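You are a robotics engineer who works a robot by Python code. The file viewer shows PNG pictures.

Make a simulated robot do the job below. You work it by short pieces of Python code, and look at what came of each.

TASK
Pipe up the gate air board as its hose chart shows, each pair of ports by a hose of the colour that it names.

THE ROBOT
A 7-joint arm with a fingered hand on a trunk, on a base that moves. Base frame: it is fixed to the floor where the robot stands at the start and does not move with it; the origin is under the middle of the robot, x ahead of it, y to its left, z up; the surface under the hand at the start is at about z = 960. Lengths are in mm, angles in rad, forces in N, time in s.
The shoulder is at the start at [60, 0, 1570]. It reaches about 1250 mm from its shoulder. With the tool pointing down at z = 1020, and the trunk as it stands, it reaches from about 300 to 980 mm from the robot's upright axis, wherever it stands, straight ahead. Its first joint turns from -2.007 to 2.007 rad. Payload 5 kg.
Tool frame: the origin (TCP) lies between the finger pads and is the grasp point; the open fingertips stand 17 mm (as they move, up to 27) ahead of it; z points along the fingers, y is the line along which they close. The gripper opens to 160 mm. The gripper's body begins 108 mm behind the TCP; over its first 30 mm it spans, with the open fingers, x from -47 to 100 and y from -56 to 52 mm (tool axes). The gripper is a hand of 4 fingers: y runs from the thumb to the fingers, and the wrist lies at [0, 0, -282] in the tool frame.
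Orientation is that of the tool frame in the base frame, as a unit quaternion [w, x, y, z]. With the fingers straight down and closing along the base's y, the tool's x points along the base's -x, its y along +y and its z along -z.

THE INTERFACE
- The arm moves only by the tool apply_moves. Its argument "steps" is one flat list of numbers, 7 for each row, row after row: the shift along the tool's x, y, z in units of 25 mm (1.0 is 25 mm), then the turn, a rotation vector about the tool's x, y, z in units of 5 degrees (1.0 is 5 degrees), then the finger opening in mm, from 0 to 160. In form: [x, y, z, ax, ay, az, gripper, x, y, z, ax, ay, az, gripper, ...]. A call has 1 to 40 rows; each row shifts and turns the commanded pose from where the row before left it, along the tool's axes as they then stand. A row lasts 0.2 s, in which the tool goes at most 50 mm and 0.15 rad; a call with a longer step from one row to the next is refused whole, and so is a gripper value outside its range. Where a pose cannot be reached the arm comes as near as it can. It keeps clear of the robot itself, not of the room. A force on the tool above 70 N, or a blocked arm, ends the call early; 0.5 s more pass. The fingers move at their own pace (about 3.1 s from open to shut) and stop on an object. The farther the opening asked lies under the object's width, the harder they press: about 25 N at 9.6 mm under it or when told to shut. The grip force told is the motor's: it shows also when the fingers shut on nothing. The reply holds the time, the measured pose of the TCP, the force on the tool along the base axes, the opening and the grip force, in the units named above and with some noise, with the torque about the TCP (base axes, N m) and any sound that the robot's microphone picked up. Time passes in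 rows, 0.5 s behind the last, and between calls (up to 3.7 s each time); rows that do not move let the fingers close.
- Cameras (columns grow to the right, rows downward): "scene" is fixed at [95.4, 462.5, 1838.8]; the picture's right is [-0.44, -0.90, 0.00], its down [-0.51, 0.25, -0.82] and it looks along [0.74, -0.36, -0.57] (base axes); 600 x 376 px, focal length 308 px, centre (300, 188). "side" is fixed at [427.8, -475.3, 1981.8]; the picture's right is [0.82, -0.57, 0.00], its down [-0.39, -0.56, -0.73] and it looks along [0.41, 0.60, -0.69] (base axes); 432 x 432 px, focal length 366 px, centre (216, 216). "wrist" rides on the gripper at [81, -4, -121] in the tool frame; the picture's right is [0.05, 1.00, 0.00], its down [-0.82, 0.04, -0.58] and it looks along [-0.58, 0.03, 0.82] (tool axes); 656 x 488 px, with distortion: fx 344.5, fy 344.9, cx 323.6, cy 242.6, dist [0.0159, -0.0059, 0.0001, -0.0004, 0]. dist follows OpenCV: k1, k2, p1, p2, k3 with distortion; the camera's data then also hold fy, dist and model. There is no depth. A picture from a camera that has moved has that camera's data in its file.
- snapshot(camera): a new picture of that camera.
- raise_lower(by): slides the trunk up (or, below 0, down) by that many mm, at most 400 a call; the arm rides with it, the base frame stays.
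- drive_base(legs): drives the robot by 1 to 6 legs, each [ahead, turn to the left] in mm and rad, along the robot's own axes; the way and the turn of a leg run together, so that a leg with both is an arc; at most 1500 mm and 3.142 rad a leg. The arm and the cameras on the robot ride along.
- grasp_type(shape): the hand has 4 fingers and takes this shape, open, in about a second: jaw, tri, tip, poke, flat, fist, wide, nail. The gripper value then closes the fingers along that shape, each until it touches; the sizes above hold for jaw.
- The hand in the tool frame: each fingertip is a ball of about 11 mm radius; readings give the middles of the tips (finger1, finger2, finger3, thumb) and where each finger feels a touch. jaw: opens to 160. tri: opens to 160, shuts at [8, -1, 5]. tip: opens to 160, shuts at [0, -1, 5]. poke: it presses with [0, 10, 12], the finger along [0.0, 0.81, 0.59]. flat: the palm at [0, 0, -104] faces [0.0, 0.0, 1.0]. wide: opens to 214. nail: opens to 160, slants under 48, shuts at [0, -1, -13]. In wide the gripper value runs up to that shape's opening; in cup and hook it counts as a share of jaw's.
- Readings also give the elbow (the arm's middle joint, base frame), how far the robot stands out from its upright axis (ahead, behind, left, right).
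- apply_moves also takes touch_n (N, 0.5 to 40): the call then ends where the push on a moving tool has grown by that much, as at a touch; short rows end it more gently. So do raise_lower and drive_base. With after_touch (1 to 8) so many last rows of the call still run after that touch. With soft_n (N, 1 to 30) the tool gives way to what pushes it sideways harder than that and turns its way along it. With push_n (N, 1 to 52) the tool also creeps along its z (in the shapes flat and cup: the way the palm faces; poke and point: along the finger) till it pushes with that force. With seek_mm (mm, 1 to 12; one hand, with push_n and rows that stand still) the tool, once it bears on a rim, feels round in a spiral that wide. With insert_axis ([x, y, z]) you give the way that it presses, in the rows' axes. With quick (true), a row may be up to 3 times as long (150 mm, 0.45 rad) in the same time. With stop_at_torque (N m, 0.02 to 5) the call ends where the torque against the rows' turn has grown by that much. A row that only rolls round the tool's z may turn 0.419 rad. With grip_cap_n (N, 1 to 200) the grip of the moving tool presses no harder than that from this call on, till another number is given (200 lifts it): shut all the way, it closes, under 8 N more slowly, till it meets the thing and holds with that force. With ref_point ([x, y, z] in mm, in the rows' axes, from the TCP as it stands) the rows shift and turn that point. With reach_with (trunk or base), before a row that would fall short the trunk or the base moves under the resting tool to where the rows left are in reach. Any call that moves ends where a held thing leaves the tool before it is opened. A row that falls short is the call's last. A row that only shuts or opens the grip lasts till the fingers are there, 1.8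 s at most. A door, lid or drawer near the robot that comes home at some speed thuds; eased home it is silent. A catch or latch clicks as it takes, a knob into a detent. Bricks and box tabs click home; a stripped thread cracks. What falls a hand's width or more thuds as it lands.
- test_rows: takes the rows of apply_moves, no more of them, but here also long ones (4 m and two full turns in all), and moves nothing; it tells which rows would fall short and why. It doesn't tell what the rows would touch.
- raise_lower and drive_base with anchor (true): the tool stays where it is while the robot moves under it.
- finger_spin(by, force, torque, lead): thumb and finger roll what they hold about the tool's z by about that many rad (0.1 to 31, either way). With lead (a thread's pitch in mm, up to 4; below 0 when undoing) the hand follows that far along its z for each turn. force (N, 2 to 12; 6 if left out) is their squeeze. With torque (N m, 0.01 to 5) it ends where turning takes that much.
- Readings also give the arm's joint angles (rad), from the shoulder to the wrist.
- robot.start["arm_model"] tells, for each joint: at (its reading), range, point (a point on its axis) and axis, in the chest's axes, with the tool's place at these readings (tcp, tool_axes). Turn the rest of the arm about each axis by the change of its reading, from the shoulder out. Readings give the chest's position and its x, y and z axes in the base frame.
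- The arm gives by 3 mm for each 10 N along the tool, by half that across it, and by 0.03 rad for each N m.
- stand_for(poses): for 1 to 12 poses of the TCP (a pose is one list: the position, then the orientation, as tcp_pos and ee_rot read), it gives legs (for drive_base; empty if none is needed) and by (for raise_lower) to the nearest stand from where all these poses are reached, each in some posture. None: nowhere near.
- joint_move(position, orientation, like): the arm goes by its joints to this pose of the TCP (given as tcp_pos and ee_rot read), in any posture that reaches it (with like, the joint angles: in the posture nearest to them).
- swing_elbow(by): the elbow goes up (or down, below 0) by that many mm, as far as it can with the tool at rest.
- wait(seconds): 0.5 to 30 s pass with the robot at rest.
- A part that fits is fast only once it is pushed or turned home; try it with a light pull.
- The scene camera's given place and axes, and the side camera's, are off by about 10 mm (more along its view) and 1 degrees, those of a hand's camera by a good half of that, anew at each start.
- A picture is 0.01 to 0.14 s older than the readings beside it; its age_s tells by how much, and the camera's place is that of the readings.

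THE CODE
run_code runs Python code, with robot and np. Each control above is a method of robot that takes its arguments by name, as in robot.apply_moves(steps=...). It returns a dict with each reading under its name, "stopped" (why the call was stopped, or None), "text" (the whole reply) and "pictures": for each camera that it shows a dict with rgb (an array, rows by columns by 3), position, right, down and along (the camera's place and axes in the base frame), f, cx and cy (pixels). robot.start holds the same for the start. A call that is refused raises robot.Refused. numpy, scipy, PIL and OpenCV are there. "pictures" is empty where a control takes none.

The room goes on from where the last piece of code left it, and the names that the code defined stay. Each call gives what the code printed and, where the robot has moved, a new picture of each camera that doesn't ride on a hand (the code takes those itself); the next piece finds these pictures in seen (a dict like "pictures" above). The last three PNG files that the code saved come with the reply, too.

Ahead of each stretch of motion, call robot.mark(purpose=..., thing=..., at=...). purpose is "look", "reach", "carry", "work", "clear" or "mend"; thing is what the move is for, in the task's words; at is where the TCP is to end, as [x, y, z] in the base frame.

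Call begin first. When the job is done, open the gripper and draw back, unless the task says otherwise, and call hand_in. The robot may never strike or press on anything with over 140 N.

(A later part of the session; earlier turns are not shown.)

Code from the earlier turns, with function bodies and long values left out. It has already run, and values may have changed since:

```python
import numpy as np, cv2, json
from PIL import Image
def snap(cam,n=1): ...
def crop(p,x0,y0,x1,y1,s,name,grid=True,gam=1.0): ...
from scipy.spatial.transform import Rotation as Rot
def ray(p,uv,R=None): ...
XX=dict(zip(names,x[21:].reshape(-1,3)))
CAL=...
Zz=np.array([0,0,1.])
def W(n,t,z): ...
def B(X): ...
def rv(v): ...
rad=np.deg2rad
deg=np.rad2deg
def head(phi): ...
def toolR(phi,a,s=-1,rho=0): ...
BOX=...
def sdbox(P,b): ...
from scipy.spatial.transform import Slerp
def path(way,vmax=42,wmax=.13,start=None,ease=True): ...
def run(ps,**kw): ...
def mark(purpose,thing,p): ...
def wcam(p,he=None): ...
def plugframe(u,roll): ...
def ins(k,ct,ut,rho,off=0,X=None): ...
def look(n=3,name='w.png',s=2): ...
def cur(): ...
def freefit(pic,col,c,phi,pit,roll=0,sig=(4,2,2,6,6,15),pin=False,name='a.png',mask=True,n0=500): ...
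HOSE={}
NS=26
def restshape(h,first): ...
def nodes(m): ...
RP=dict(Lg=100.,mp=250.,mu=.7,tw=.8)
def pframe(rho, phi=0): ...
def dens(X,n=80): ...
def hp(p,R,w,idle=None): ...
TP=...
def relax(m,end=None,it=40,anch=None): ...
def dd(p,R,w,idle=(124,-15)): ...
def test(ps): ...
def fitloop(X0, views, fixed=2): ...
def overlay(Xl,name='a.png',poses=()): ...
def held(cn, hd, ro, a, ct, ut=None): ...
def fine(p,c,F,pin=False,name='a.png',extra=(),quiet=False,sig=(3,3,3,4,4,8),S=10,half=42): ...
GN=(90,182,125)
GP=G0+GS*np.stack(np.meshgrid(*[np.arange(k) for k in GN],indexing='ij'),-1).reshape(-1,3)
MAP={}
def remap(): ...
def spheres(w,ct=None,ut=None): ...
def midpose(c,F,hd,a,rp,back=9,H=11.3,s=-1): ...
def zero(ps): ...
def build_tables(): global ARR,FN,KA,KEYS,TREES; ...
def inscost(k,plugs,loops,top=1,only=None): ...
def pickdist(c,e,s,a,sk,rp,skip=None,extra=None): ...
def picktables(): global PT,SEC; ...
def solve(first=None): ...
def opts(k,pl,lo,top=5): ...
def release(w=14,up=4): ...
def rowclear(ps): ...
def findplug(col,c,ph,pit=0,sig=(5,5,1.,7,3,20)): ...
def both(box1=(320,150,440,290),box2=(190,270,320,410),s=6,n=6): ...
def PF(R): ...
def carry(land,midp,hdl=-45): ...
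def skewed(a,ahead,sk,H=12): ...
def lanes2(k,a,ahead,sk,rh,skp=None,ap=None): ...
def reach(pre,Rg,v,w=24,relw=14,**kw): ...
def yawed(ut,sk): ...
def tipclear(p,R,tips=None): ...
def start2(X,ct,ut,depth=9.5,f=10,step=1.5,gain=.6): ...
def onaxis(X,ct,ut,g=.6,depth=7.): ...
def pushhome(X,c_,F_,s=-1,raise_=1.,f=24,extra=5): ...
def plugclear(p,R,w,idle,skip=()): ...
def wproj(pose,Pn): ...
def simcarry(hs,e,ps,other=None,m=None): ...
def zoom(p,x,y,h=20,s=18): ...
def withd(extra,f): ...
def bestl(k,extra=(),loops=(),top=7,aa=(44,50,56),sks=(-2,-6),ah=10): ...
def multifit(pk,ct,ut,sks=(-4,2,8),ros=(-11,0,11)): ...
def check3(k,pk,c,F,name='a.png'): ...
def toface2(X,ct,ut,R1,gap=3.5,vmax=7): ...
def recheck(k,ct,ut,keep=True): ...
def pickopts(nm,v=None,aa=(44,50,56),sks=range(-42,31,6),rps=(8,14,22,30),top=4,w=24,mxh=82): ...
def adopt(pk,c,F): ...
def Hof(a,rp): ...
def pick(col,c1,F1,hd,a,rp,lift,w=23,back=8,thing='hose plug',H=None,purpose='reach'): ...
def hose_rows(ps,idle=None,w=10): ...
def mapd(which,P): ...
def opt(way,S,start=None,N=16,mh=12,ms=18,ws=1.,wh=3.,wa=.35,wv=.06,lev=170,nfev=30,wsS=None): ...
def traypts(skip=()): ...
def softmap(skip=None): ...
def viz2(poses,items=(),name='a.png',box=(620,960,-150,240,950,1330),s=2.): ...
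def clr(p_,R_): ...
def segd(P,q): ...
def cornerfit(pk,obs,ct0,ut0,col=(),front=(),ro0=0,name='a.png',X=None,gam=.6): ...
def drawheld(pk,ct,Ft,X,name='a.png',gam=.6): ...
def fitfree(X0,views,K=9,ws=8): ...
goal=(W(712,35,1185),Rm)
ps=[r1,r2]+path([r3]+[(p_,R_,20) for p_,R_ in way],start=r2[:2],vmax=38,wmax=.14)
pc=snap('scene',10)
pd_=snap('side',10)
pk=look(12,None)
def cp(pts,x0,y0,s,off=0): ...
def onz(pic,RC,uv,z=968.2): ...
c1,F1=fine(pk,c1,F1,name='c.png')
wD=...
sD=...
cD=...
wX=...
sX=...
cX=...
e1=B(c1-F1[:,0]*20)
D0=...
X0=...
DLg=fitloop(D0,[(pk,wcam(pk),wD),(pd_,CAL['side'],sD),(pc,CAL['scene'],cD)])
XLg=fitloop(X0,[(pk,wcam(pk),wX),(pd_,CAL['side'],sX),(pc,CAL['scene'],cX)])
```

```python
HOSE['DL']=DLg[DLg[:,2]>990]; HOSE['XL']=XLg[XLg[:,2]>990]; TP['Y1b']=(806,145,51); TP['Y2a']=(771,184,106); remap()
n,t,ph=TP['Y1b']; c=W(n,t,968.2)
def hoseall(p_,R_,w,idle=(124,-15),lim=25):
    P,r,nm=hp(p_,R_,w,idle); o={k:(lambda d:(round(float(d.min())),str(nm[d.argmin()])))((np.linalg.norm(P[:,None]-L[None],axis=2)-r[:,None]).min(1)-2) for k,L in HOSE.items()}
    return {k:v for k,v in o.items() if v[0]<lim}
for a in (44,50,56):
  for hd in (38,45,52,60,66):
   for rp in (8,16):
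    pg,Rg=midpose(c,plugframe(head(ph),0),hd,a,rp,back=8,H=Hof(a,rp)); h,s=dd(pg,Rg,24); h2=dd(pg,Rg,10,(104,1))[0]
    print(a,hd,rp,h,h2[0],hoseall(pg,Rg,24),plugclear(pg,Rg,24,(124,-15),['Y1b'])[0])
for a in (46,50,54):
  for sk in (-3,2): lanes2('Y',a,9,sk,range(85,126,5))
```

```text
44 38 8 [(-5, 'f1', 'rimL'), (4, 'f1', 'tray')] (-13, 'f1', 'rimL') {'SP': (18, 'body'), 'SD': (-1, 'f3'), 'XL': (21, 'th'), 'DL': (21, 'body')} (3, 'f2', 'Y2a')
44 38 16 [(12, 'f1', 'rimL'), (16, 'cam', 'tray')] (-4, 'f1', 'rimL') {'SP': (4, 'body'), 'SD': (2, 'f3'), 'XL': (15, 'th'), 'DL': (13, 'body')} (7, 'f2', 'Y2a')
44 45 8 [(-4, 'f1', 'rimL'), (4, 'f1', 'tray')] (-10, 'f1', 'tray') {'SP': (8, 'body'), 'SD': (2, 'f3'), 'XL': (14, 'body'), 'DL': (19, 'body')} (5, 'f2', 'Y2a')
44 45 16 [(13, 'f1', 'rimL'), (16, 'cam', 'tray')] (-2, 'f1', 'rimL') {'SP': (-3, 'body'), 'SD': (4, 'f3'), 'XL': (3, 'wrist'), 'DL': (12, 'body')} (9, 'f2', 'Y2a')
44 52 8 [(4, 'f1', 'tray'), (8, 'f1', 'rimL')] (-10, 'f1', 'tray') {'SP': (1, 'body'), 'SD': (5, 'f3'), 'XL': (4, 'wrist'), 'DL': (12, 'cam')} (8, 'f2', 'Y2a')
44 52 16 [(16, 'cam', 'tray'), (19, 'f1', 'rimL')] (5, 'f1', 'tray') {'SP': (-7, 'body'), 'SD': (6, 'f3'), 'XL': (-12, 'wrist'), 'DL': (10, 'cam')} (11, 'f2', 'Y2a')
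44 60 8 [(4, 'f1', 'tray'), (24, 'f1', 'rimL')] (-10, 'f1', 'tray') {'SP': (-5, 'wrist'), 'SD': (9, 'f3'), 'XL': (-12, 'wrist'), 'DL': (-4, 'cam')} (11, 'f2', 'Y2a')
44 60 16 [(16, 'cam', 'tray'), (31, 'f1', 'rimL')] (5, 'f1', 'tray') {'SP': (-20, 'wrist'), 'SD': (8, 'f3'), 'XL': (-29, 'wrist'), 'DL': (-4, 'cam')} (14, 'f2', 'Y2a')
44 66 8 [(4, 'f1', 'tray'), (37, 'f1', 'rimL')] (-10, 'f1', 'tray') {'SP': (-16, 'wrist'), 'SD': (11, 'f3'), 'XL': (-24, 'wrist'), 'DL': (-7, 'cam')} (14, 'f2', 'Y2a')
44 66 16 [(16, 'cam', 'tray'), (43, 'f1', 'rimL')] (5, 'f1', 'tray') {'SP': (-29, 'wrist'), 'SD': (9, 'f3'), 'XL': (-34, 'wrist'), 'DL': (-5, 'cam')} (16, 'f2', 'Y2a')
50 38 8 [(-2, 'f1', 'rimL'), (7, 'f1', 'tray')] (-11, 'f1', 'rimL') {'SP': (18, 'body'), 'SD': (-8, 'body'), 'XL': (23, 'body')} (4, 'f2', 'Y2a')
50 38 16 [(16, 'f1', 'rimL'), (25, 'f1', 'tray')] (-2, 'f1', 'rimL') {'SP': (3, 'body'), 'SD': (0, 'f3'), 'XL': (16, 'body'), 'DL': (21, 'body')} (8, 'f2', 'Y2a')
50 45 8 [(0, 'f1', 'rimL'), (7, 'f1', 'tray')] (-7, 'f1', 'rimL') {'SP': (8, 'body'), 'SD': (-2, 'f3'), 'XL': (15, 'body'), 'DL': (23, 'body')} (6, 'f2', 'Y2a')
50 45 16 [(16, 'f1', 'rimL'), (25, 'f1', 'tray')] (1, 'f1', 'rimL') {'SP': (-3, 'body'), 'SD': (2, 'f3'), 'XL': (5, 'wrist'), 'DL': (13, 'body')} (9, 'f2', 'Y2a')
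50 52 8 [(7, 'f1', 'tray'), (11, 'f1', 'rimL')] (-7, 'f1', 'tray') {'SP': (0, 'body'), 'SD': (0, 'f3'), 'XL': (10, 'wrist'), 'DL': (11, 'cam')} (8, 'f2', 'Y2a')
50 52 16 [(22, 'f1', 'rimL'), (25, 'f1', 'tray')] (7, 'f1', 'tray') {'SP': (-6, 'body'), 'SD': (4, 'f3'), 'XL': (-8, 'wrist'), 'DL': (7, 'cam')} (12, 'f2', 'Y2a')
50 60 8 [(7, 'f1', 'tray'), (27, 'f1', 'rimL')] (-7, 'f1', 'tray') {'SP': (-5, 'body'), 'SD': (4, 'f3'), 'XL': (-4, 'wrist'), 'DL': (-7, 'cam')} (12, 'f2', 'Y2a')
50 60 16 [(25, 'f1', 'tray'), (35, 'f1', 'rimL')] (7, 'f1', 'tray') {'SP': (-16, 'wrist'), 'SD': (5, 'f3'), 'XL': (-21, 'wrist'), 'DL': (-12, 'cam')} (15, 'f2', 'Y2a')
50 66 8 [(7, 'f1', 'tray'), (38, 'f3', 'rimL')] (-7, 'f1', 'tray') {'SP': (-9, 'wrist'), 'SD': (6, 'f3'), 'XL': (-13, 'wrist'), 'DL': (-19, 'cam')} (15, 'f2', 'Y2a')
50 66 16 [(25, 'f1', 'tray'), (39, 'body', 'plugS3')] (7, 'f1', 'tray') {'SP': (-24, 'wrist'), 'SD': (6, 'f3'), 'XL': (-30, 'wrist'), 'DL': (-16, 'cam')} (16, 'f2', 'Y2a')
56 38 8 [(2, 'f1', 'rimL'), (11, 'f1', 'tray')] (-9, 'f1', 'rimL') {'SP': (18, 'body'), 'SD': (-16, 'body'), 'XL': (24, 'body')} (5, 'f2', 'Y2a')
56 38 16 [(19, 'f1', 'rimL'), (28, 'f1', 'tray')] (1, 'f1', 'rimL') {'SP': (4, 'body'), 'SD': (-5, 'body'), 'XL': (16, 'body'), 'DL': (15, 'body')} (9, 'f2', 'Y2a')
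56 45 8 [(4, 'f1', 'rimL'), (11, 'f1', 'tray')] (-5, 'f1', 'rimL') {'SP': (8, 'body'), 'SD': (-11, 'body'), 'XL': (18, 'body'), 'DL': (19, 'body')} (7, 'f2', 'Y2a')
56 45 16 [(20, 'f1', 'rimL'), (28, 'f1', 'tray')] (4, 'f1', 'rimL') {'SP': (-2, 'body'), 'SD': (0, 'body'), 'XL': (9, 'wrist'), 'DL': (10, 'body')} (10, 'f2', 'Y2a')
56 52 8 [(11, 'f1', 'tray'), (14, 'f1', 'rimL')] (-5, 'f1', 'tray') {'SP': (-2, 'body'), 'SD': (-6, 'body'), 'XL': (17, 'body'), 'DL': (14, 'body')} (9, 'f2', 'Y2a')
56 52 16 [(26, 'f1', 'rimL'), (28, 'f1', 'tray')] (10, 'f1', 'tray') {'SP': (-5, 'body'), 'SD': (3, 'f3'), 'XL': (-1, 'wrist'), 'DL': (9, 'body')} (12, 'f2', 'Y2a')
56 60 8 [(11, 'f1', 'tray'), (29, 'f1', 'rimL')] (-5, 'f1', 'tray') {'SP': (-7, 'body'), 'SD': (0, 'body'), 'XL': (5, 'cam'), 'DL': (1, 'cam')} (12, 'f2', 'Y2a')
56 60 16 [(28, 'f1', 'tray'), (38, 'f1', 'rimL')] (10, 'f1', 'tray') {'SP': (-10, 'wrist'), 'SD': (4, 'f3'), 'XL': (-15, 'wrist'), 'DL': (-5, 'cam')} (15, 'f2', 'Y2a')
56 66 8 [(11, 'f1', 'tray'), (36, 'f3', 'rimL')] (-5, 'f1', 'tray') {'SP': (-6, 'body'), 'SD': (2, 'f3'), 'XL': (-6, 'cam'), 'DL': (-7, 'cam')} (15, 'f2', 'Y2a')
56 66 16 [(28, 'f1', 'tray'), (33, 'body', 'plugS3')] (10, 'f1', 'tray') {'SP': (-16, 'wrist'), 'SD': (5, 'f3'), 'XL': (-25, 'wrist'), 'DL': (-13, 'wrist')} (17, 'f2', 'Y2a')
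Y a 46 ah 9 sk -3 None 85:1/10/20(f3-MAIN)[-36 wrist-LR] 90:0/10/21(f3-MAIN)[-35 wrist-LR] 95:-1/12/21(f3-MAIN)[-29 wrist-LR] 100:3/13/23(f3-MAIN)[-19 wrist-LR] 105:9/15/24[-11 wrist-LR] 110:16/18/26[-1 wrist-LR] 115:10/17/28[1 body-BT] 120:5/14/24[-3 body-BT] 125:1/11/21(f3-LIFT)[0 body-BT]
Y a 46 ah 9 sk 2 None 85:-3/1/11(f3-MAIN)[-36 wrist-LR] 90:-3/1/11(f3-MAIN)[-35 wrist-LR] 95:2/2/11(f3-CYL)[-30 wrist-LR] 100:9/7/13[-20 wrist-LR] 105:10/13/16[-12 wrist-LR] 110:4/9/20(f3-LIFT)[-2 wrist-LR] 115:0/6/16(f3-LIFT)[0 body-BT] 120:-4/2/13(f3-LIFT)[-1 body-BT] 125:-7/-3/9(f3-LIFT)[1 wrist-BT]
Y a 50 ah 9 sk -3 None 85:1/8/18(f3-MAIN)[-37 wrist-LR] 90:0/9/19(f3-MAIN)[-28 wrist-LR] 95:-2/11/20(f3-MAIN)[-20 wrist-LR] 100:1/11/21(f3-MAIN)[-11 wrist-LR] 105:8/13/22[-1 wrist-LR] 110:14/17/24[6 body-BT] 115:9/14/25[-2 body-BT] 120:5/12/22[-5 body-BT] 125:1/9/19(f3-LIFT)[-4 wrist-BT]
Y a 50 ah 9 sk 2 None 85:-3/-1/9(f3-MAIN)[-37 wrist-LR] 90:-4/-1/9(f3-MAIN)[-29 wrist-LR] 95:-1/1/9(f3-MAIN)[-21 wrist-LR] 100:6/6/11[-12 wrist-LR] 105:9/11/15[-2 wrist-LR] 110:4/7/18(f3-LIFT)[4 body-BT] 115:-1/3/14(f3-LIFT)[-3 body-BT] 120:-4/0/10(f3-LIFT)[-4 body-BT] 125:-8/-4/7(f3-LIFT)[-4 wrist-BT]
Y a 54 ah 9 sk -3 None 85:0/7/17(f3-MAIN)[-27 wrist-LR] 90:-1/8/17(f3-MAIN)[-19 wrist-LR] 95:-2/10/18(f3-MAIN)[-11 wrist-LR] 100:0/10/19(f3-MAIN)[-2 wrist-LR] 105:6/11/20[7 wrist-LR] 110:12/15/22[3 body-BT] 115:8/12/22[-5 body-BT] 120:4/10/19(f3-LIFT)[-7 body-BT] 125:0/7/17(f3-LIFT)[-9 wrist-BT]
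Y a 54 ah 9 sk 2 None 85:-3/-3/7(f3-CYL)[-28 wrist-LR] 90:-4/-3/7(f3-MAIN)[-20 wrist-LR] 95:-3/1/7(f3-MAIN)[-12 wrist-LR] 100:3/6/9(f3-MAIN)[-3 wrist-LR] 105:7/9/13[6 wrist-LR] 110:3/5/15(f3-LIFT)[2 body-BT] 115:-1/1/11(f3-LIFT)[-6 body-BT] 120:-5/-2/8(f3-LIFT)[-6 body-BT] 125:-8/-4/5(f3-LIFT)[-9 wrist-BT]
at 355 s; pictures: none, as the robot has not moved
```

```python
hd,a,rp=49,50,13
pg,Rg=midpose(c,plugframe(head(ph),0),hd,a,rp,back=8,H=Hof(a,rp)); pre=pg+Zz*17-head(hd)*8
HOSE['DL']=DLg; HOSE['XL']=XLg; remap(); softmap(['Y1b'])
S=spheres(24)
way=opt([(W(665,55,1110),toolR(25,52,-1,14)),(W(680,95,1020),toolR(38,48,-1,13)),(W(750,125,997),toolR(46,48,-1,13)),(pre,Rg)],S,ms=14,N=14,ws=1.5)
ps=path([(p_,R_,24) for p_,R_ in way],vmax=36)
test(ps); hose_rows(ps,(124,-15),24); print([plugclear(x[0],x[1],24,(124,-15),['Y1b'])[0] for x in ps[-7:]])
```

```text
opt 4630 -> 1964 it 19
17 rows [(-27, 'f1', 'tray', 10), (-14, 'f3', 'SD', 16), (-8, 'body', 'SP', 16), (-1, 'body', 'XL', 14), (13, 'f3', 'rimL', 10), (15, 'nails', 'DL', 12)] 
  every row is in reach
fingertips at the last pose, as now bent (base frame): [[618.0, 353.0, 1004.0], [721.0, 327.0, 999.0], [645.0, 390.0, 1044.0], [759.0, 307.0, 991.0]]
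[ 715.   38. 1170.] hd 31 pit 47 {} (99, 'f2', 'tray')
[ 712.   45. 1141.] hd 30 pit 43 {} (99, 'f2', 'tray')
[ 710.   54. 1107.] hd 29 pit 37 {} (99, 'f2', 'tray')
[ 710.   61. 1080.] hd 28 pit 32 {} (86, 'cam', 'rimF')
[ 713.   68. 1061.] hd 26 pit 27 {} (54, 'cam', 'rimF')
[ 717.   74. 1048.] hd 26 pit 23 {} (34, 'cam', 'rimF')
[ 723.   81. 1037.] hd 26 pit 20 {'XL': (23, 'th')} (20, 'cam', 'tray')
[ 731.   90. 1028.] hd 27 pit 19 {'XL': (16, 'th')} (5, 'f1', 'tray')
[ 741.  101. 1019.] hd 30 pit 20 {'SP': (18, 'th'), 'XL': (13, 'th')} (-15, 'f1', 'tray')
[ 752.  112. 1010.] hd 34 pit 24 {'SP': (17, 'th'), 'XL': (23, 'th')} (-26, 'f1', 'tray')
[ 765.  122. 1002.] hd 38 pit 30 {'SP': (22, 'th'), 'DL': (23, 'nails')} (-27, 'f1', 'tray')
[777. 129. 996.] hd 43 pit 35 {'XL': (19, 'body'), 'DL': (17, 'nails')} (-20, 'f1', 'tray')
[783. 133. 993.] hd 47 pit 40 {'SP': (17, 'body'), 'SD': (19, 'f3'), 'XL': (12, 'body'), 'DL': (15, 'nails')} (-8, 'f1', 'tray')
[788. 135. 990.] hd 51 pit 43 {'SP': (11, 'body'), 'SD': (4, 'f3'), 'XL': (4, 'body'), 'DL': (14, 'nails')} (5, 'f1', 'tray')
[793. 138. 988.] hd 57 pit 46 {'SP': (2, 'body'), 'SD': (-9, 'f3'), 'XL': (-1, 'body'), 'DL': (14, 'nails')} (19, 'f1', 'tray')
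[797. 140. 987.] hd 61 pit 48 {'SP': (-5, 'body'), 'SD': (-13, 'f3'), 'XL': (-1, 'body'), 'DL': (12, 'body')} (27, 'f1', 'rimL')
[799. 141. 986.] hd 64 pit 48 {'SP': (-8, 'body'), 'SD': (-14, 'f3'), 'XL': (0, 'body'), 'DL': (6, 'body')} (31, 'f1', 'rimL')
[(20, 'f1', 'B1a'), (28, 'f1', 'B1a'), (29, 'f1', 'B1a'), (28, 'f2', 'Y2a'), (26, 'f2', 'Y2a'), (25, 'f2', 'Y2a'), (25, 'f2', 'Y2a')]
at 355 s; pictures: scene, side
```

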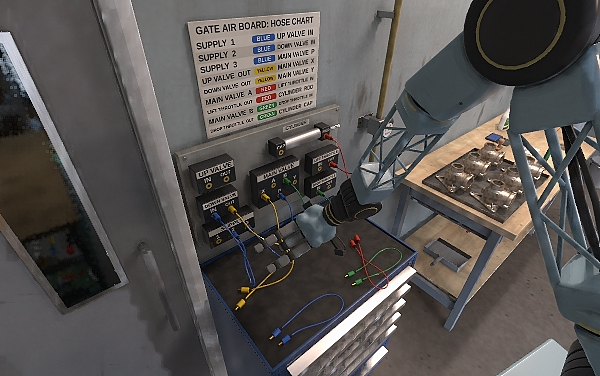

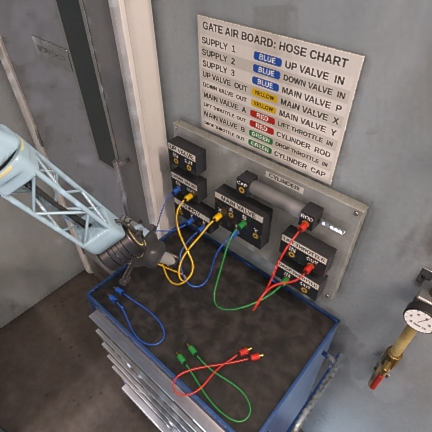

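```python
FLOOR=np.min([sdbox(GP,BOX[k]) for k in ('tray','rimB','rimF','rimL','rimR')],0)
_remap0=remap
def remap():
    _remap0(); MAP['hard']=np.minimum(MAP['hard'],(FLOOR+5).reshape(GN)).astype(np.float32)
remap(); softmap(['Y1b'])
pre=pg+Zz*15-head(hd)*8; Rpre=toolR(49,48,-1,7)
way=opt([(W(665,55,1110),toolR(25,52,-1,14)),(W(680,95,1020),toolR(38,48,-1,10)),(W(750,125,997),toolR(46,46,-1,7)),(pre,Rpre)],S,ms=14,N=14,ws=1.3,wa=.6,wv=.1)
ps=path([(p_,R_,24) for p_,R_ in way],vmax=36)
test(ps); hose_rows(ps,(124,-15),24); print([plugclear(x[0],x[1],24,(124,-15),['Y1b'])[0] for x in ps[-9:]])
```

```text
opt 3000 -> 1572 it 16
16 rows [(-11, 'f3', 'SD', 14), (1, 'body', 'SP', 15), (3, 'body', 'XL', 13), (7, 'f1', 'tray', 10), (17, 'f1', 'rimL', 15), (153, 'th', 'plugX', 3)] 
  every row is in reach
fingertips at the last pose, as now bent (base frame): [[617.0, 354.0, 988.0], [720.0, 327.0, 995.0], [640.0, 391.0, 1030.0], [759.0, 306.0, 991.0]]
[ 718.   37. 1181.] hd 31 pit 48 {} (99, 'f2', 'tray')
[ 720.   43. 1174.] hd 31 pit 45 {} (99, 'f2', 'tray')
[ 722.   50. 1165.] hd 32 pit 41 {} (99, 'f2', 'tray')
[ 723.   57. 1156.] hd 32 pit 37 {} (99, 'f2', 'tray')
[ 724.   65. 1147.] hd 33 pit 33 {} (99, 'f2', 'tray')
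[ 725.   73. 1137.] hd 34 pit 30 {} (99, 'f2', 'tray')
[ 726.   82. 1125.] hd 36 pit 26 {} (99, 'f2', 'tray')
[ 728.   93. 1110.] hd 38 pit 24 {} (77, 'f1', 'tray')
[ 735.  108. 1086.] hd 41 pit 22 {'SD': (23, 'nails')} (43, 'f1', 'tray')
[ 749.  122. 1057.] hd 45 pit 26 {'SD': (20, 'f2')} (17, 'f1', 'tray')
[ 763.  131. 1033.] hd 48 pit 31 {'SP': (18, 'th')} (7, 'f1', 'tray')
[ 774.  135. 1017.] hd 50 pit 36 {'SP': (21, 'th'), 'XL': (14, 'body')} (7, 'f1', 'tray')
[ 783.  138. 1004.] hd 52 pit 40 {'SP': (14, 'body'), 'SD': (10, 'f3'), 'XL': (8, 'body')} (9, 'f1', 'tray')
[790. 139. 995.] hd 53 pit 44 {'SP': (9, 'body'), 'SD': (-4, 'f3'), 'XL': (3, 'body'), 'DL': (20, 'nails')} (13, 'f1', 'tray')
[796. 140. 987.] hd 55 pit 46 {'SP': (4, 'body'), 'SD': (-11, 'f3'), 'XL': (3, 'body'), 'DL': (16, 'nails')} (17, 'f1', 'tray')
[799. 141. 984.] hd 57 pit 48 {'SP': (1, 'body'), 'SD': (-11, 'f3'), 'XL': (3, 'body'), 'DL': (16, 'nails')} (17, 'f1', 'rimL')
[(61, 'f1', 'B1a'), (27, 'f1', 'B1a'), (7, 'f1', 'B1a'), (10, 'f1', 'B1a'), (15, 'f1', 'B1a'), (24, 'f1', 'B1a'), (29, 'f2', 'Y2a'), (23, 'f2', 'Y2a'), (21, 'f2', 'Y2a')]
at 355 s; pictures: scene, side
```

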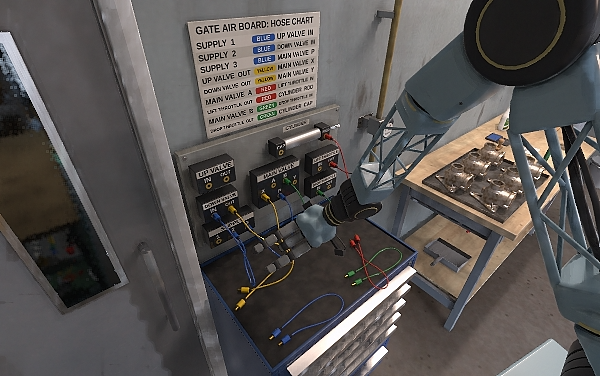

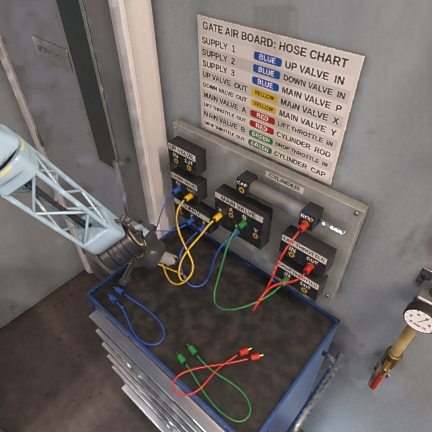

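```python
ps=path([(W(685,60,1110),toolR(26,50,-1,12),22),(W(700,92,1022),toolR(38,48,-1,9),24),(W(755,118,994),toolR(46,47,-1,6),24),(pre,Rpre,24)],vmax=34)
ok=test(ps); hose_rows(ps,(124,-15),24); print([plugclear(x[0],x[1],24,(124,-15),['Y1b'])[0] for x in ps[-9:]])
```

```text
11 rows [(-11, 'f3', 'SD', 10), (1, 'body', 'SP', 10), (2, 'body', 'XL', 9), (9, 'th', 'DL', 8), (17, 'f1', 'rimL', 10), (19, 'f1', 'tray', 10)] 
  every row is in reach
fingertips at the last pose, as now bent (base frame): [[618.0, 354.0, 988.0], [720.0, 328.0, 995.0], [640.0, 392.0, 1030.0], [759.0, 307.0, 991.0]]
[ 711.   38. 1173.] hd 33 pit 49 {} (99, 'f2', 'tray')
[ 702.   46. 1149.] hd 35 pit 49 {} (99, 'f2', 'tray')
[ 691.   56. 1122.] hd 38 pit 49 {} (99, 'f2', 'tray')
[ 689.   66. 1093.] hd 41 pit 48 {} (99, 'f2', 'tray')
[ 693.   77. 1064.] hd 44 pit 48 {} (99, 'f2', 'tray')
[ 699.   87. 1036.] hd 47 pit 47 {'XL': (21, 'th')} (77, 'f1', 'tray')
[ 715.   99. 1016.] hd 49 pit 47 {'SP': (17, 'th'), 'XL': (12, 'th'), 'DL': (22, 'th')} (53, 'f1', 'tray')
[ 740.  111. 1002.] hd 51 pit 47 {'SP': (18, 'th'), 'XL': (19, 'th'), 'DL': (17, 'th')} (37, 'f1', 'tray')
[766. 124. 992.] hd 54 pit 47 {'SP': (20, 'th'), 'SD': (8, 'f3'), 'XL': (15, 'body'), 'DL': (9, 'th')} (25, 'f1', 'tray')
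[788. 135. 986.] hd 56 pit 47 {'SP': (8, 'body'), 'SD': (-9, 'f3'), 'XL': (2, 'body'), 'DL': (8, 'nails')} (21, 'f1', 'rimL')
[799. 141. 984.] hd 57 pit 48 {'SP': (1, 'body'), 'SD': (-11, 'f3'), 'XL': (3, 'body'), 'DL': (16, 'nails')} (17, 'f1', 'rimL')
[(154, 'f1', 'B1a'), (123, 'f1', 'B1b'), (92, 'f1', 'B1b'), (62, 'f1', 'B1b'), (38, 'f1', 'B1a'), (22, 'f1', 'B1a'), (27, 'f1', 'B1a'), (27, 'f2', 'Y2a'), (21, 'f2', 'Y2a')]
at 355 s; pictures: scene, side
```

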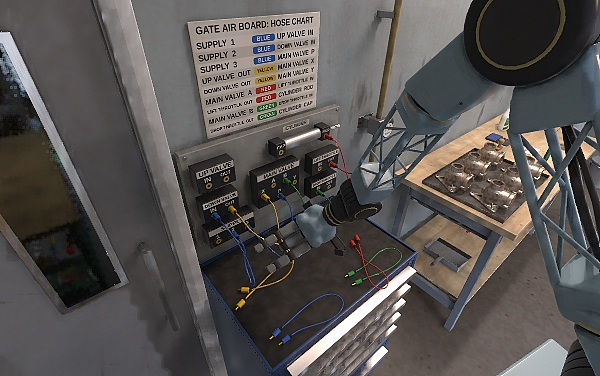

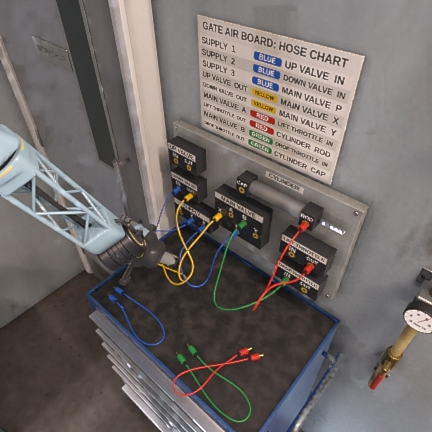

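```python
mark('reach','yellow hose plug for MAIN VALVE Y',pg); r=run(ps)
c1,F1,ph1=findplug('Y',c,ph); print(B(c1).round(1),ph1)
```

```text
t 358.3 stop None ntz [797.7 139.4 983.9] F [ 0.5  0.6 -0.2] M [-0.01, 0.0, -0.01] w 23.1 gf 0.1 q [-0.368, 0.997, -0.173, 1.81, -1.354, -0.735, -0.836]
    fingertips: [[30.4, 123.2, -13.4], [-0.3, 22.8, -10.9], [-29.8, 124.9, -15.2], [0.1, -23.8, -14.6]] | joints allow a turn about the tool's z of: [3.84, -2.269]
plug [803.  140.8 968.4] phi,pitch,roll [48.6  0.9 -1.7] score 0.57 n 120 med 0.25 sd [0.3 0.5 0.2 0.2 0.2 0.5]
fine plug [806.7 145.3 966.9] phi,pitch,roll [48.3 -0.  -0.2] n 146 med 0.08 sd [0.2 0.3 0.1 0.1 0.1 0.3]
[806.7 145.3 966.9] 48.31385029305299
at 358 s; pictures: scene, side, w.png, a.png
```

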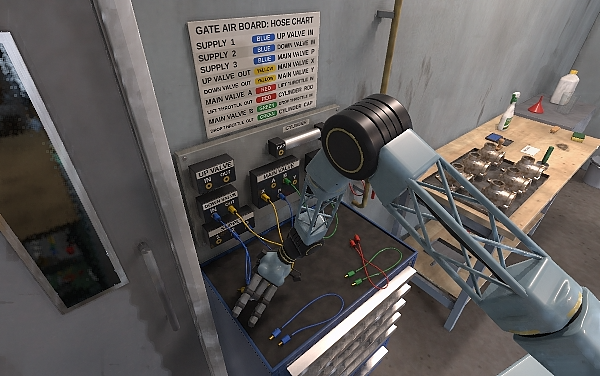

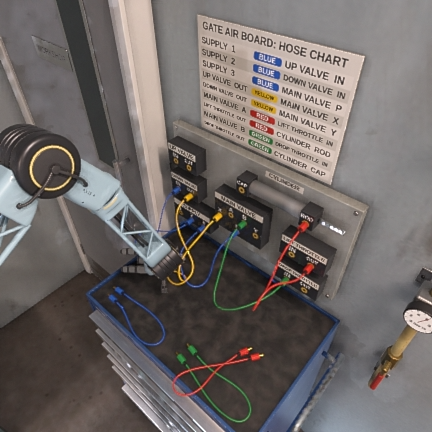

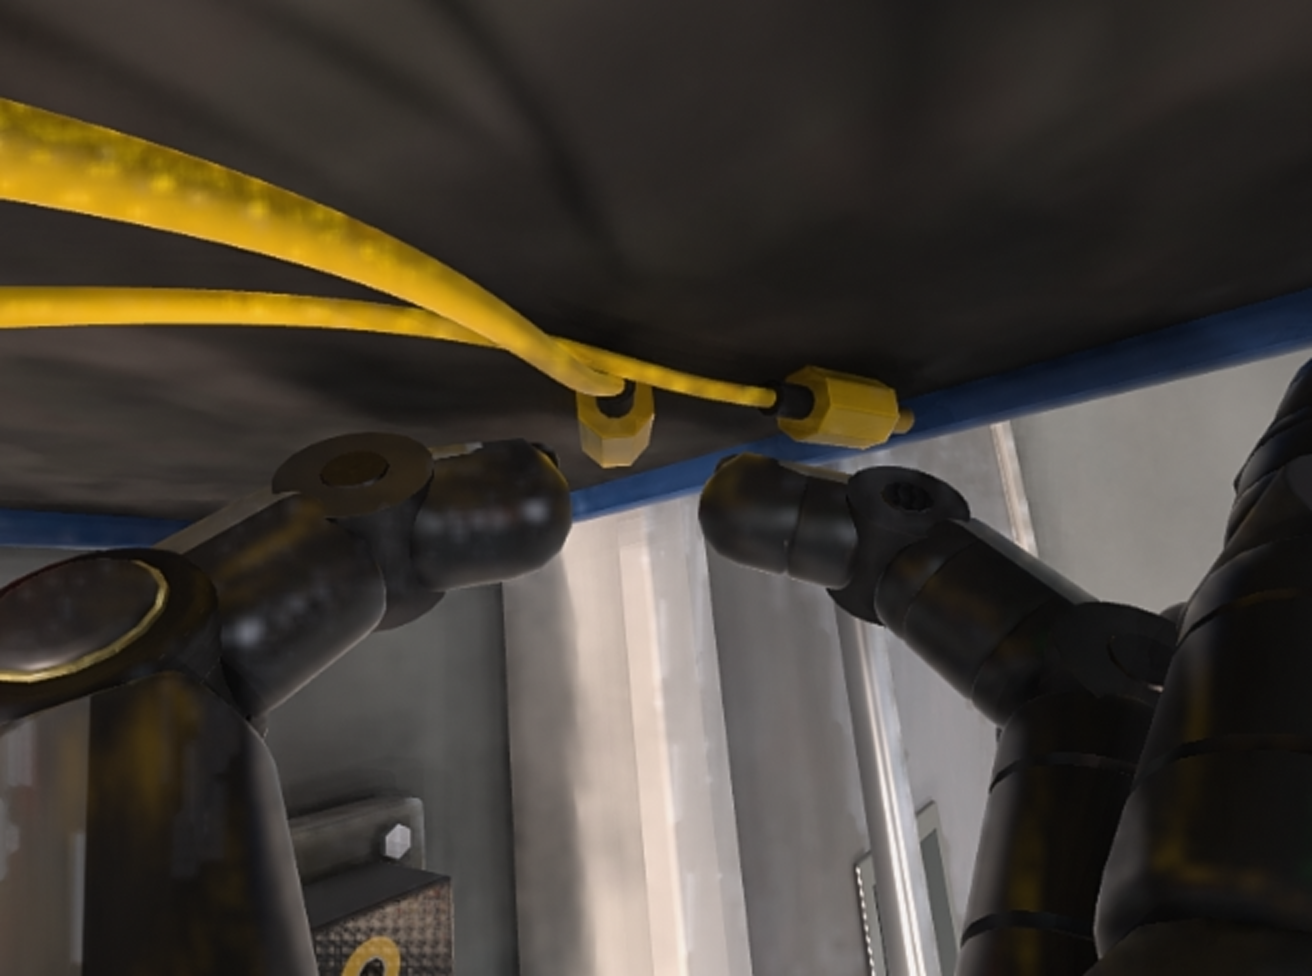

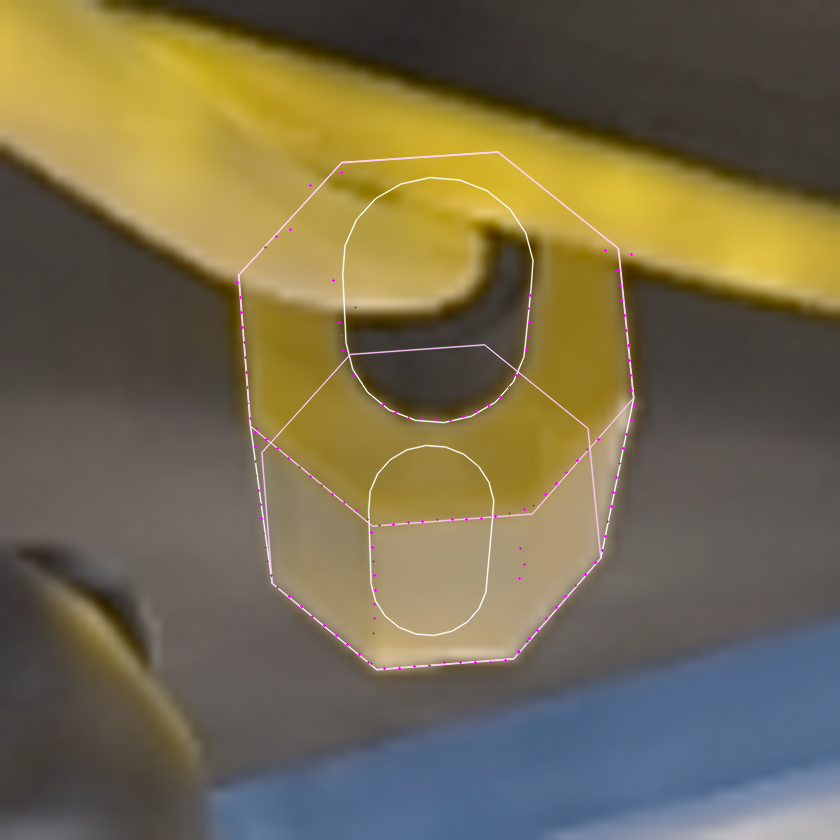

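```python
TP['Y1b']=(806.7,145.3,48.3); c1=c1+Zz*.5
ct,ut=pick('Y',c1,F1,49,50,13,Zz*8-head(49)*4,w=22,thing='yellow hose plug for MAIN VALVE Y')
print(ct.round(1),ut.round(3)); look(3,'w.png');
```

```text
[(-8, 'f3', 'SD', 0), (-6, 'body', 'SP', 9), (-4, 'f1', 'tray', 6), (0, 'f2', 'XL', 4), (3, 'f1', 'rimL', 6)]
t 361.6 stop None ntz [802.1 144.5 975.7] F [-0.9 -0.3 -0.2] M [0.06, -0.03, -0.02] w 6.1 gf 8.0 q [-0.361, 1.028, -0.178, 1.737, -1.508, -0.77, -0.621]
    fingertips: [[29.3, 103.2, 0.8], [-1.1, 12.4, -11.4], [-30.6, 98.7, 3.0], [-0.2, -18.4, -15.2]] | touch: [-, [2.2, 6.1, -2.1], -, [3.8, -10.0, -2.6]] | joints allow a turn about the tool's z of: [3.491, -2.443]
(96, 0.16, -4, -11, array([ 0.8, -1.8,  1.3]), np.float64(52.4), np.float64(-4.8))
(96, 0.16, 2, -11, array([ 0.8, -1.8,  1.3]), np.float64(52.4), np.float64(-4.7))
(96, 0.16, 2, 0, array([ 0.8, -1.8,  1.3]), np.float64(52.4), np.float64(-4.7))
(96, 0.17, -4, 0, array([ 0.8, -1.8,  1.3]), np.float64(52.4), np.float64(-4.7))
fine plug [803.6 143.6 974.4] phi,pitch,roll [43.7  1.2  6.2] n 96 med 0.16 sd [0.1 0.3 0.1 0.3 0.1 0.3]
a 52.4 skew -4.8 ahead 7.6 below 12.6
[ 0.9 -1.8  1.3] [-0.789 -0.083  0.608]
at 362 s; pictures: scene, side, a.png, w.png
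```

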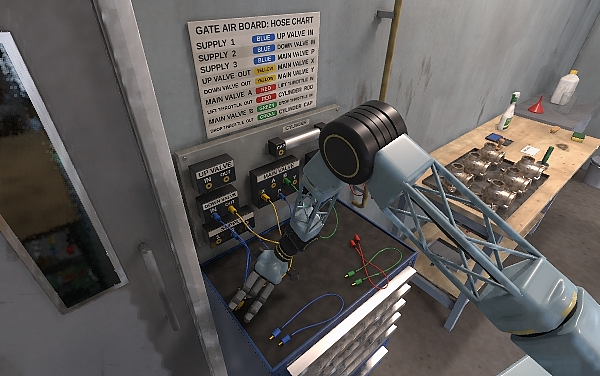

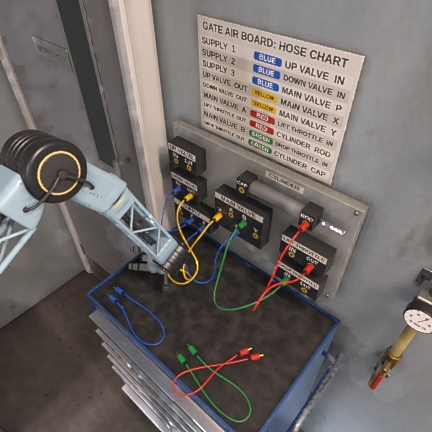

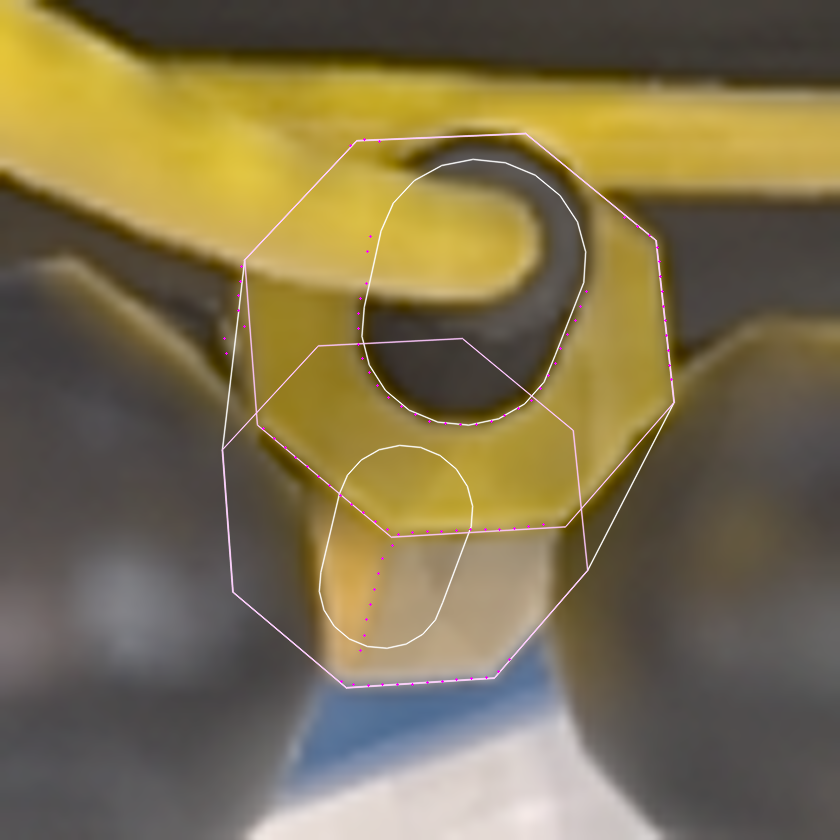

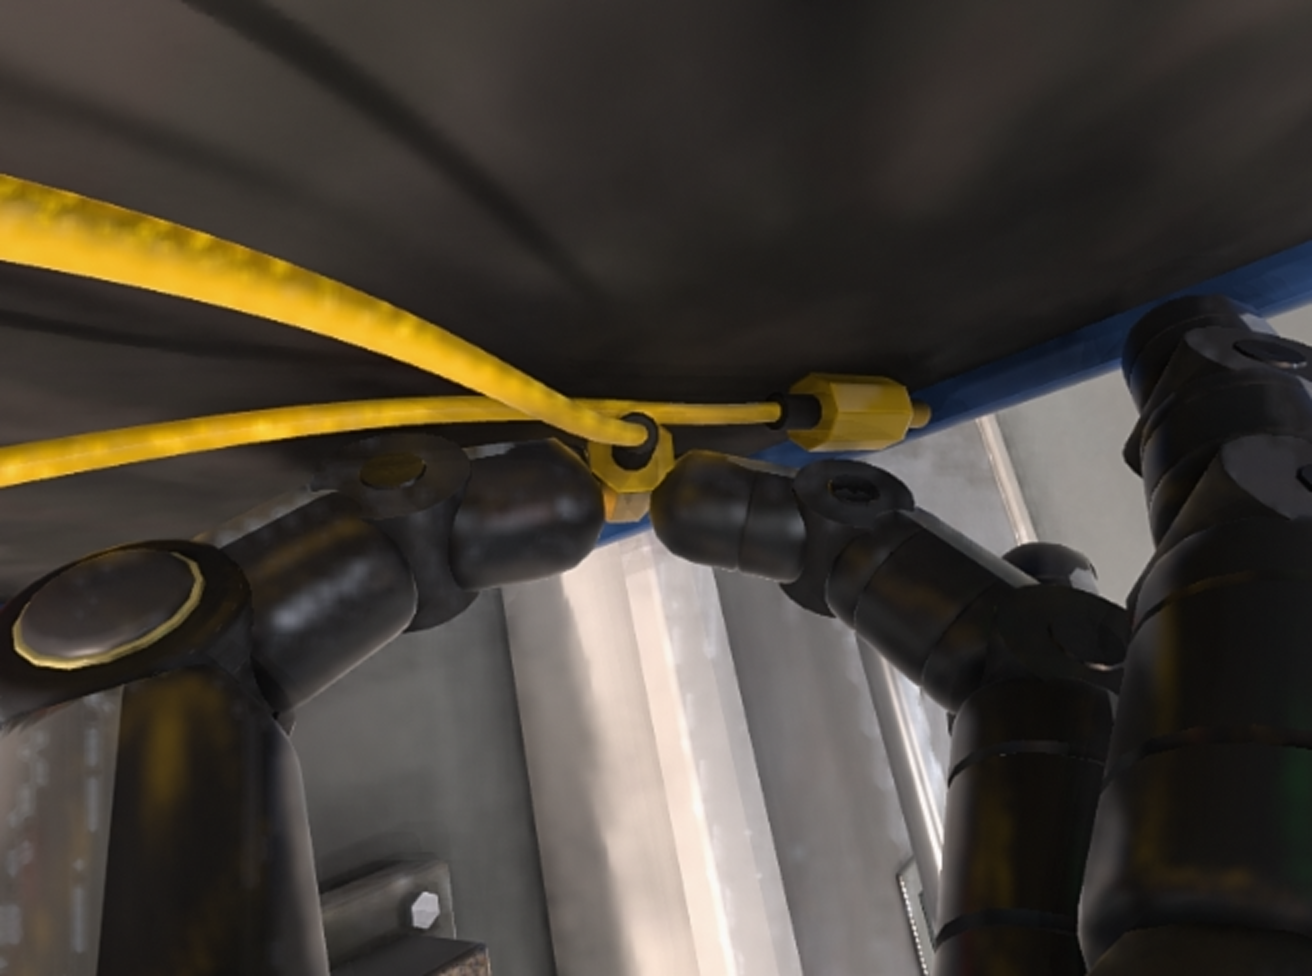

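```python
lanes2('Y',52,8,-4,range(102,120,2))
TP.pop('Y1b'); DLsave=HOSE.pop('DL'); remap(); softmap([])
S=spheres(10,ct,ut)
goal=ins('Y',ct,yawed(ut,-4),110,40)
p0,R0=cur()
v1=held((770,125,990),46,12,49,ct); v2=held((715,85,1020),36,16,49,ct)
way=opt([held((685,0,1085),15,35,50,ct),(W(700,-100,1160),ins('Y',ct,ut,70,0)[1]),(W(780,-165,1200),ins('Y',ct,ut,104,0)[1]),goal],S,start=v2,ms=20,N=14,ws=1.3,wa=.5,wv=.08)
ps=zero(path([(p_,R_,0) for p_,R_ in [v1,v2]+way],vmax=34,wmax=.13))
test(ps); hose_rows(ps)
print([ (round(np.linalg.norm(x[0]-XX['DO'])), round(deg(np.arctan2(*B(x[1]@ut)[1::-1])))) for x in ps])
print(HOSE['BT'][::6].round())
```

```text
Y a 52 ah 8 sk -4 None 102:2/12/23(f3-MAIN)[-3 wrist-LR] 104:5/13/23[1 wrist-LR] 106:8/13/23[5 wrist-LR] 108:10/15/24[9 body-BT] 110:14/16/25[5 body-BT] 112:12/16/26[1 body-BT] 114:11/15/26[-2 body-BT] 116:9/14/25[-5 body-BT] 118:7/13/24[-6 body-BT]
opt 10019 -> 2649 it 29
21 rows [(-10, 'f3', 'SD', 0), (-2, 'body', 'LR', 20), (-2, 'body', 'XL', 0), (5, 'body', 'BT', 18), (9, 'f1', 'tray', 0), (11, 'th', 'SP', 3)] 
  every row is in reach
fingertips at the last pose, as now bent (base frame): [[861.0, 32.0, 1305.0], [883.0, 35.0, 1214.0], [916.0, 11.0, 1295.0], [882.0, 42.0, 1184.0]]
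[790. 138. 982.] hd 62 pit 48 {'SP': (-1, 'body'), 'SD': (-10, 'f3'), 'XL': (-2, 'body')} (9, 'f1', 'tray')
[767. 124. 993.] hd 59 pit 48 {'SP': (12, 'body'), 'SD': (-3, 'f3'), 'XL': (7, 'body')} (20, 'f1', 'tray')
[ 742.  107. 1006.] hd 57 pit 47 {'SP': (13, 'th'), 'SD': (14, 'f3'), 'XL': (12, 'th')} (36, 'f1', 'tray')
[ 719.   88. 1020.] hd 54 pit 46 {'SP': (11, 'th'), 'XL': (6, 'th')} (53, 'f1', 'tray')
[ 708.   70. 1032.] hd 53 pit 45 {'SP': (20, 'th'), 'SD': (22, 'f3'), 'XL': (17, 'th')} (72, 'f1', 'tray')
[ 701.   49. 1045.] hd 52 pit 43 {'SD': (23, 'f3')} (94, 'f1', 'tray')
[ 696.   25. 1062.] hd 52 pit 40 {} (99, 'f2', 'tray')
[ 694.    1. 1079.] hd 51 pit 36 {} (99, 'f2', 'tray')
[ 696.  -21. 1095.] hd 51 pit 32 {} (99, 'f2', 'tray')
[ 700.  -41. 1109.] hd 51 pit 27 {} (99, 'f2', 'tray')
[ 706.  -59. 1122.] hd 51 pit 21 {} (99, 'f2', 'tray')
[ 713.  -75. 1134.] hd 51 pit 16 {} (99, 'f2', 'tray')
[ 722.  -89. 1144.] hd 51 pit 10 {} (99, 'f2', 'tray')
[ 731. -102. 1153.] hd 51 pit 4 {} (99, 'f2', 'tray')
[ 743. -114. 1161.] hd 50 pit -2 {} (99, 'f2', 'tray')
[ 757. -126. 1169.] hd 49 pit -8 {'BT': (21, 'th')} (99, 'f2', 'tray')
[ 776. -139. 1177.] hd 46 pit -13 {'BT': (20, 'th')} (91, 'wrist', 'rimF')
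[ 804. -151. 1187.] hd 44 pit -18 {'LR': (11, 'body'), 'BT': (12, 'th')} (84, 'wrist', 'tray')
[ 836. -157. 1195.] hd 46 pit -19 {'LR': (1, 'body'), 'BT': (5, 'body')} (68, 'nails', 'plugB')
[ 862. -161. 1202.] hd 49 pit -17 {'LR': (-1, 'body'), 'BT': (7, 'body')} (42, 'f3', 'MAIN')
[ 875. -163. 1205.] hd 51 pit -16 {'LR': (-2, 'body'), 'BT': (10, 'body')} (29, 'f3', 'MAIN')
[(272, 43), (274, 40), (278, 36), (285, 31), (287, 26), (286, 20), (286, 15), (286, 11), (287, 8), (287, 5), (287, 3), (287, 1), (287, 0), (287, -1), (286, -2), (285, -4), (283, -6), (279, -7), (271, -5), (268, -1), (267, 0)]
[[ 915. -284. 1103.]
 [ 874. -283. 1103.]
 [ 834. -274. 1101.]
 [ 797. -256. 1095.]
 [ 768. -232. 1083.]
 [ 749. -202. 1067.]
 [ 745. -171. 1060.]
 [ 758. -147. 1066.]
 [ 780. -135. 1089.]
 [ 803. -132. 1126.]
 [ 826. -129. 1166.]
 [ 849. -127. 1198.]
 [ 875. -124. 1220.]
 [ 905. -120. 1229.]]
at 362 s; pictures: scene, side
```

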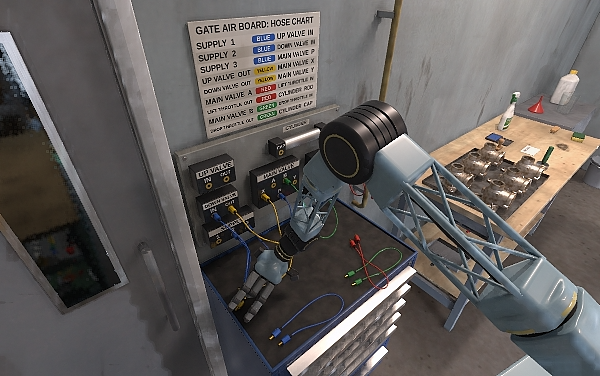

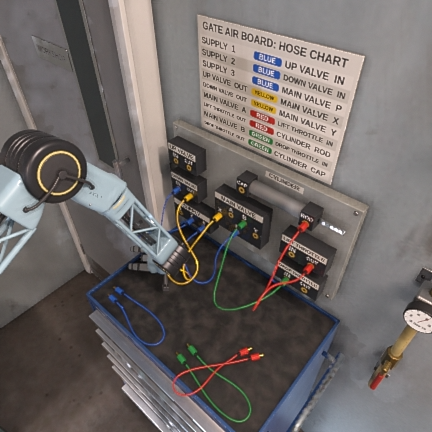

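```python
print(RP)
def rodfrom(h,first,curve,F0,Fe):
    m=restshape(h,first); l=m['l']; C=dens(curve,400); L=np.r_[0,np.cumsum(np.linalg.norm(np.diff(C,axis=0),axis=1))]
    s=np.linspace(0,L[-1],NS+1); P=np.array([np.interp(s,L,C[:,i]) for i in range(3)]).T; T=np.diff(P,axis=0); T/=np.linalg.norm(T,axis=1)[:,None]; T=np.vstack([F0[:,0],T,Fe[:,0]])
    Rs=[F0]
    for t_ in T[1:]:
        ax=np.cross(Rs[-1][:,0],t_); Rs.append(rv(ax/(np.linalg.norm(ax)+1e-12)*np.arctan2(np.linalg.norm(ax),Rs[-1][:,0]@t_))@Rs[-1])
    al=np.arctan2(Fe[:,1]@Rs[-1][:,2],Fe[:,1]@Rs[-1][:,1]); print('twist now',deg(al).round())
    m['R']=np.array([R_@Rot.from_euler('x',al*i/(len(Rs)-1)).as_matrix() for i,R_ in enumerate(Rs)]); m['x0']=P[0]-F0[:,0]*20; return m
def Bm(R): return np.c_[B(R[:,0]),B(R[:,1]),B(R[:,2])]
def endpose(p_,R_,F_t): return B(p_+R_@ct),Bm(R_@F_t)
def loads(m):
    k=RP['Lg']**3/m['l'][1]; R=m['R']; r=Rot.from_matrix(np.einsum('nji,njk->nik',R[:-1]@m['Q'],R[1:])).as_rotvec(); return deg(r[:,0].sum()).round(), (np.linalg.norm(r[-2,1:])/m['l'][1]*1000).round(1)
def simend(m,ps,F_t):
    import copy; m=copy.deepcopy(m); log=[]; e0=(nodes(m)[-1],m['R'][-1])
    for p_,R_,_ in ps:
        e1=endpose(p_,R_,F_t); sl=Slerp([0,1],Rot.from_matrix([e0[1],e1[1]]))
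        for f in (.33,.67,1): relax(m,(e0[0]+(e1[0]-e0[0])*f,sl(f).as_matrix()),20)
        e0=e1; log.append((nodes(m),loads(m)))
    return m,log
p0,R0=cur(); F_t=R0.T@plugframe(R0@ut,rad(6))
m0=rodfrom('Y1','a',np.vstack([DLg,B(p0+R0@(ct-ut*20))]),pframe(110),Bm(R0@F_t)); relax(m0,endpose(p0,R0,F_t),100); print(loads(m0), m0['l'].sum())
m1,log=simend(m0,ps,F_t); print([l[1] for l in log])
viz2([],[('m0',nodes(m0)),('DL',DLg)],s=1.3,name='a.png',box=(560,960,-260,200,950,1330))
viz2([],[('m%d'%i,log[i][0]) for i in (3,7,11,15,20)],s=1.3,name='b.png',box=(560,960,-260,200,950,1330))
```

```text
{'Lg': 95, 'mp': 220, 'mu': 0.8, 'tw': 0.8}
twist now 174.0
(np.float64(118.0), np.float64(10.2)) 512.0061551177201
[(np.float64(109.0), np.float64(11.9)), (np.float64(93.0), np.float64(15.4)), (np.float64(77.0), np.float64(19.7)), (np.float64(63.0), np.float64(23.8)), (np.float64(48.0), np.float64(27.2)), (np.float64(11.0), np.float64(30.9)), (np.float64(-92.0), np.float64(31.3)), (np.float64(-125.0), np.float64(28.9)), (np.float64(-131.0), np.float64(27.4)), (np.float64(-130.0), np.float64(26.1)), (np.float64(-127.0), np.float64(25.0)), (np.float64(-123.0), np.float64(24.1)), (np.float64(-118.0), np.float64(23.3)), (np.float64(-114.0), np.float64(22.6)), (np.float64(-109.0), np.float64(21.9)), (np.float64(-106.0), np.float64(21.0)), (np.float64(-103.0), np.float64(19.9)), (np.float64(-102.0), np.float64(18.7)), (np.float64(-103.0), np.float64(18.1)), (np.float64(-108.0), np.float64(17.8)), (np.float64(-111.0), np.float64(17.7))]
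at 362 s; pictures: a.png, b.png
```

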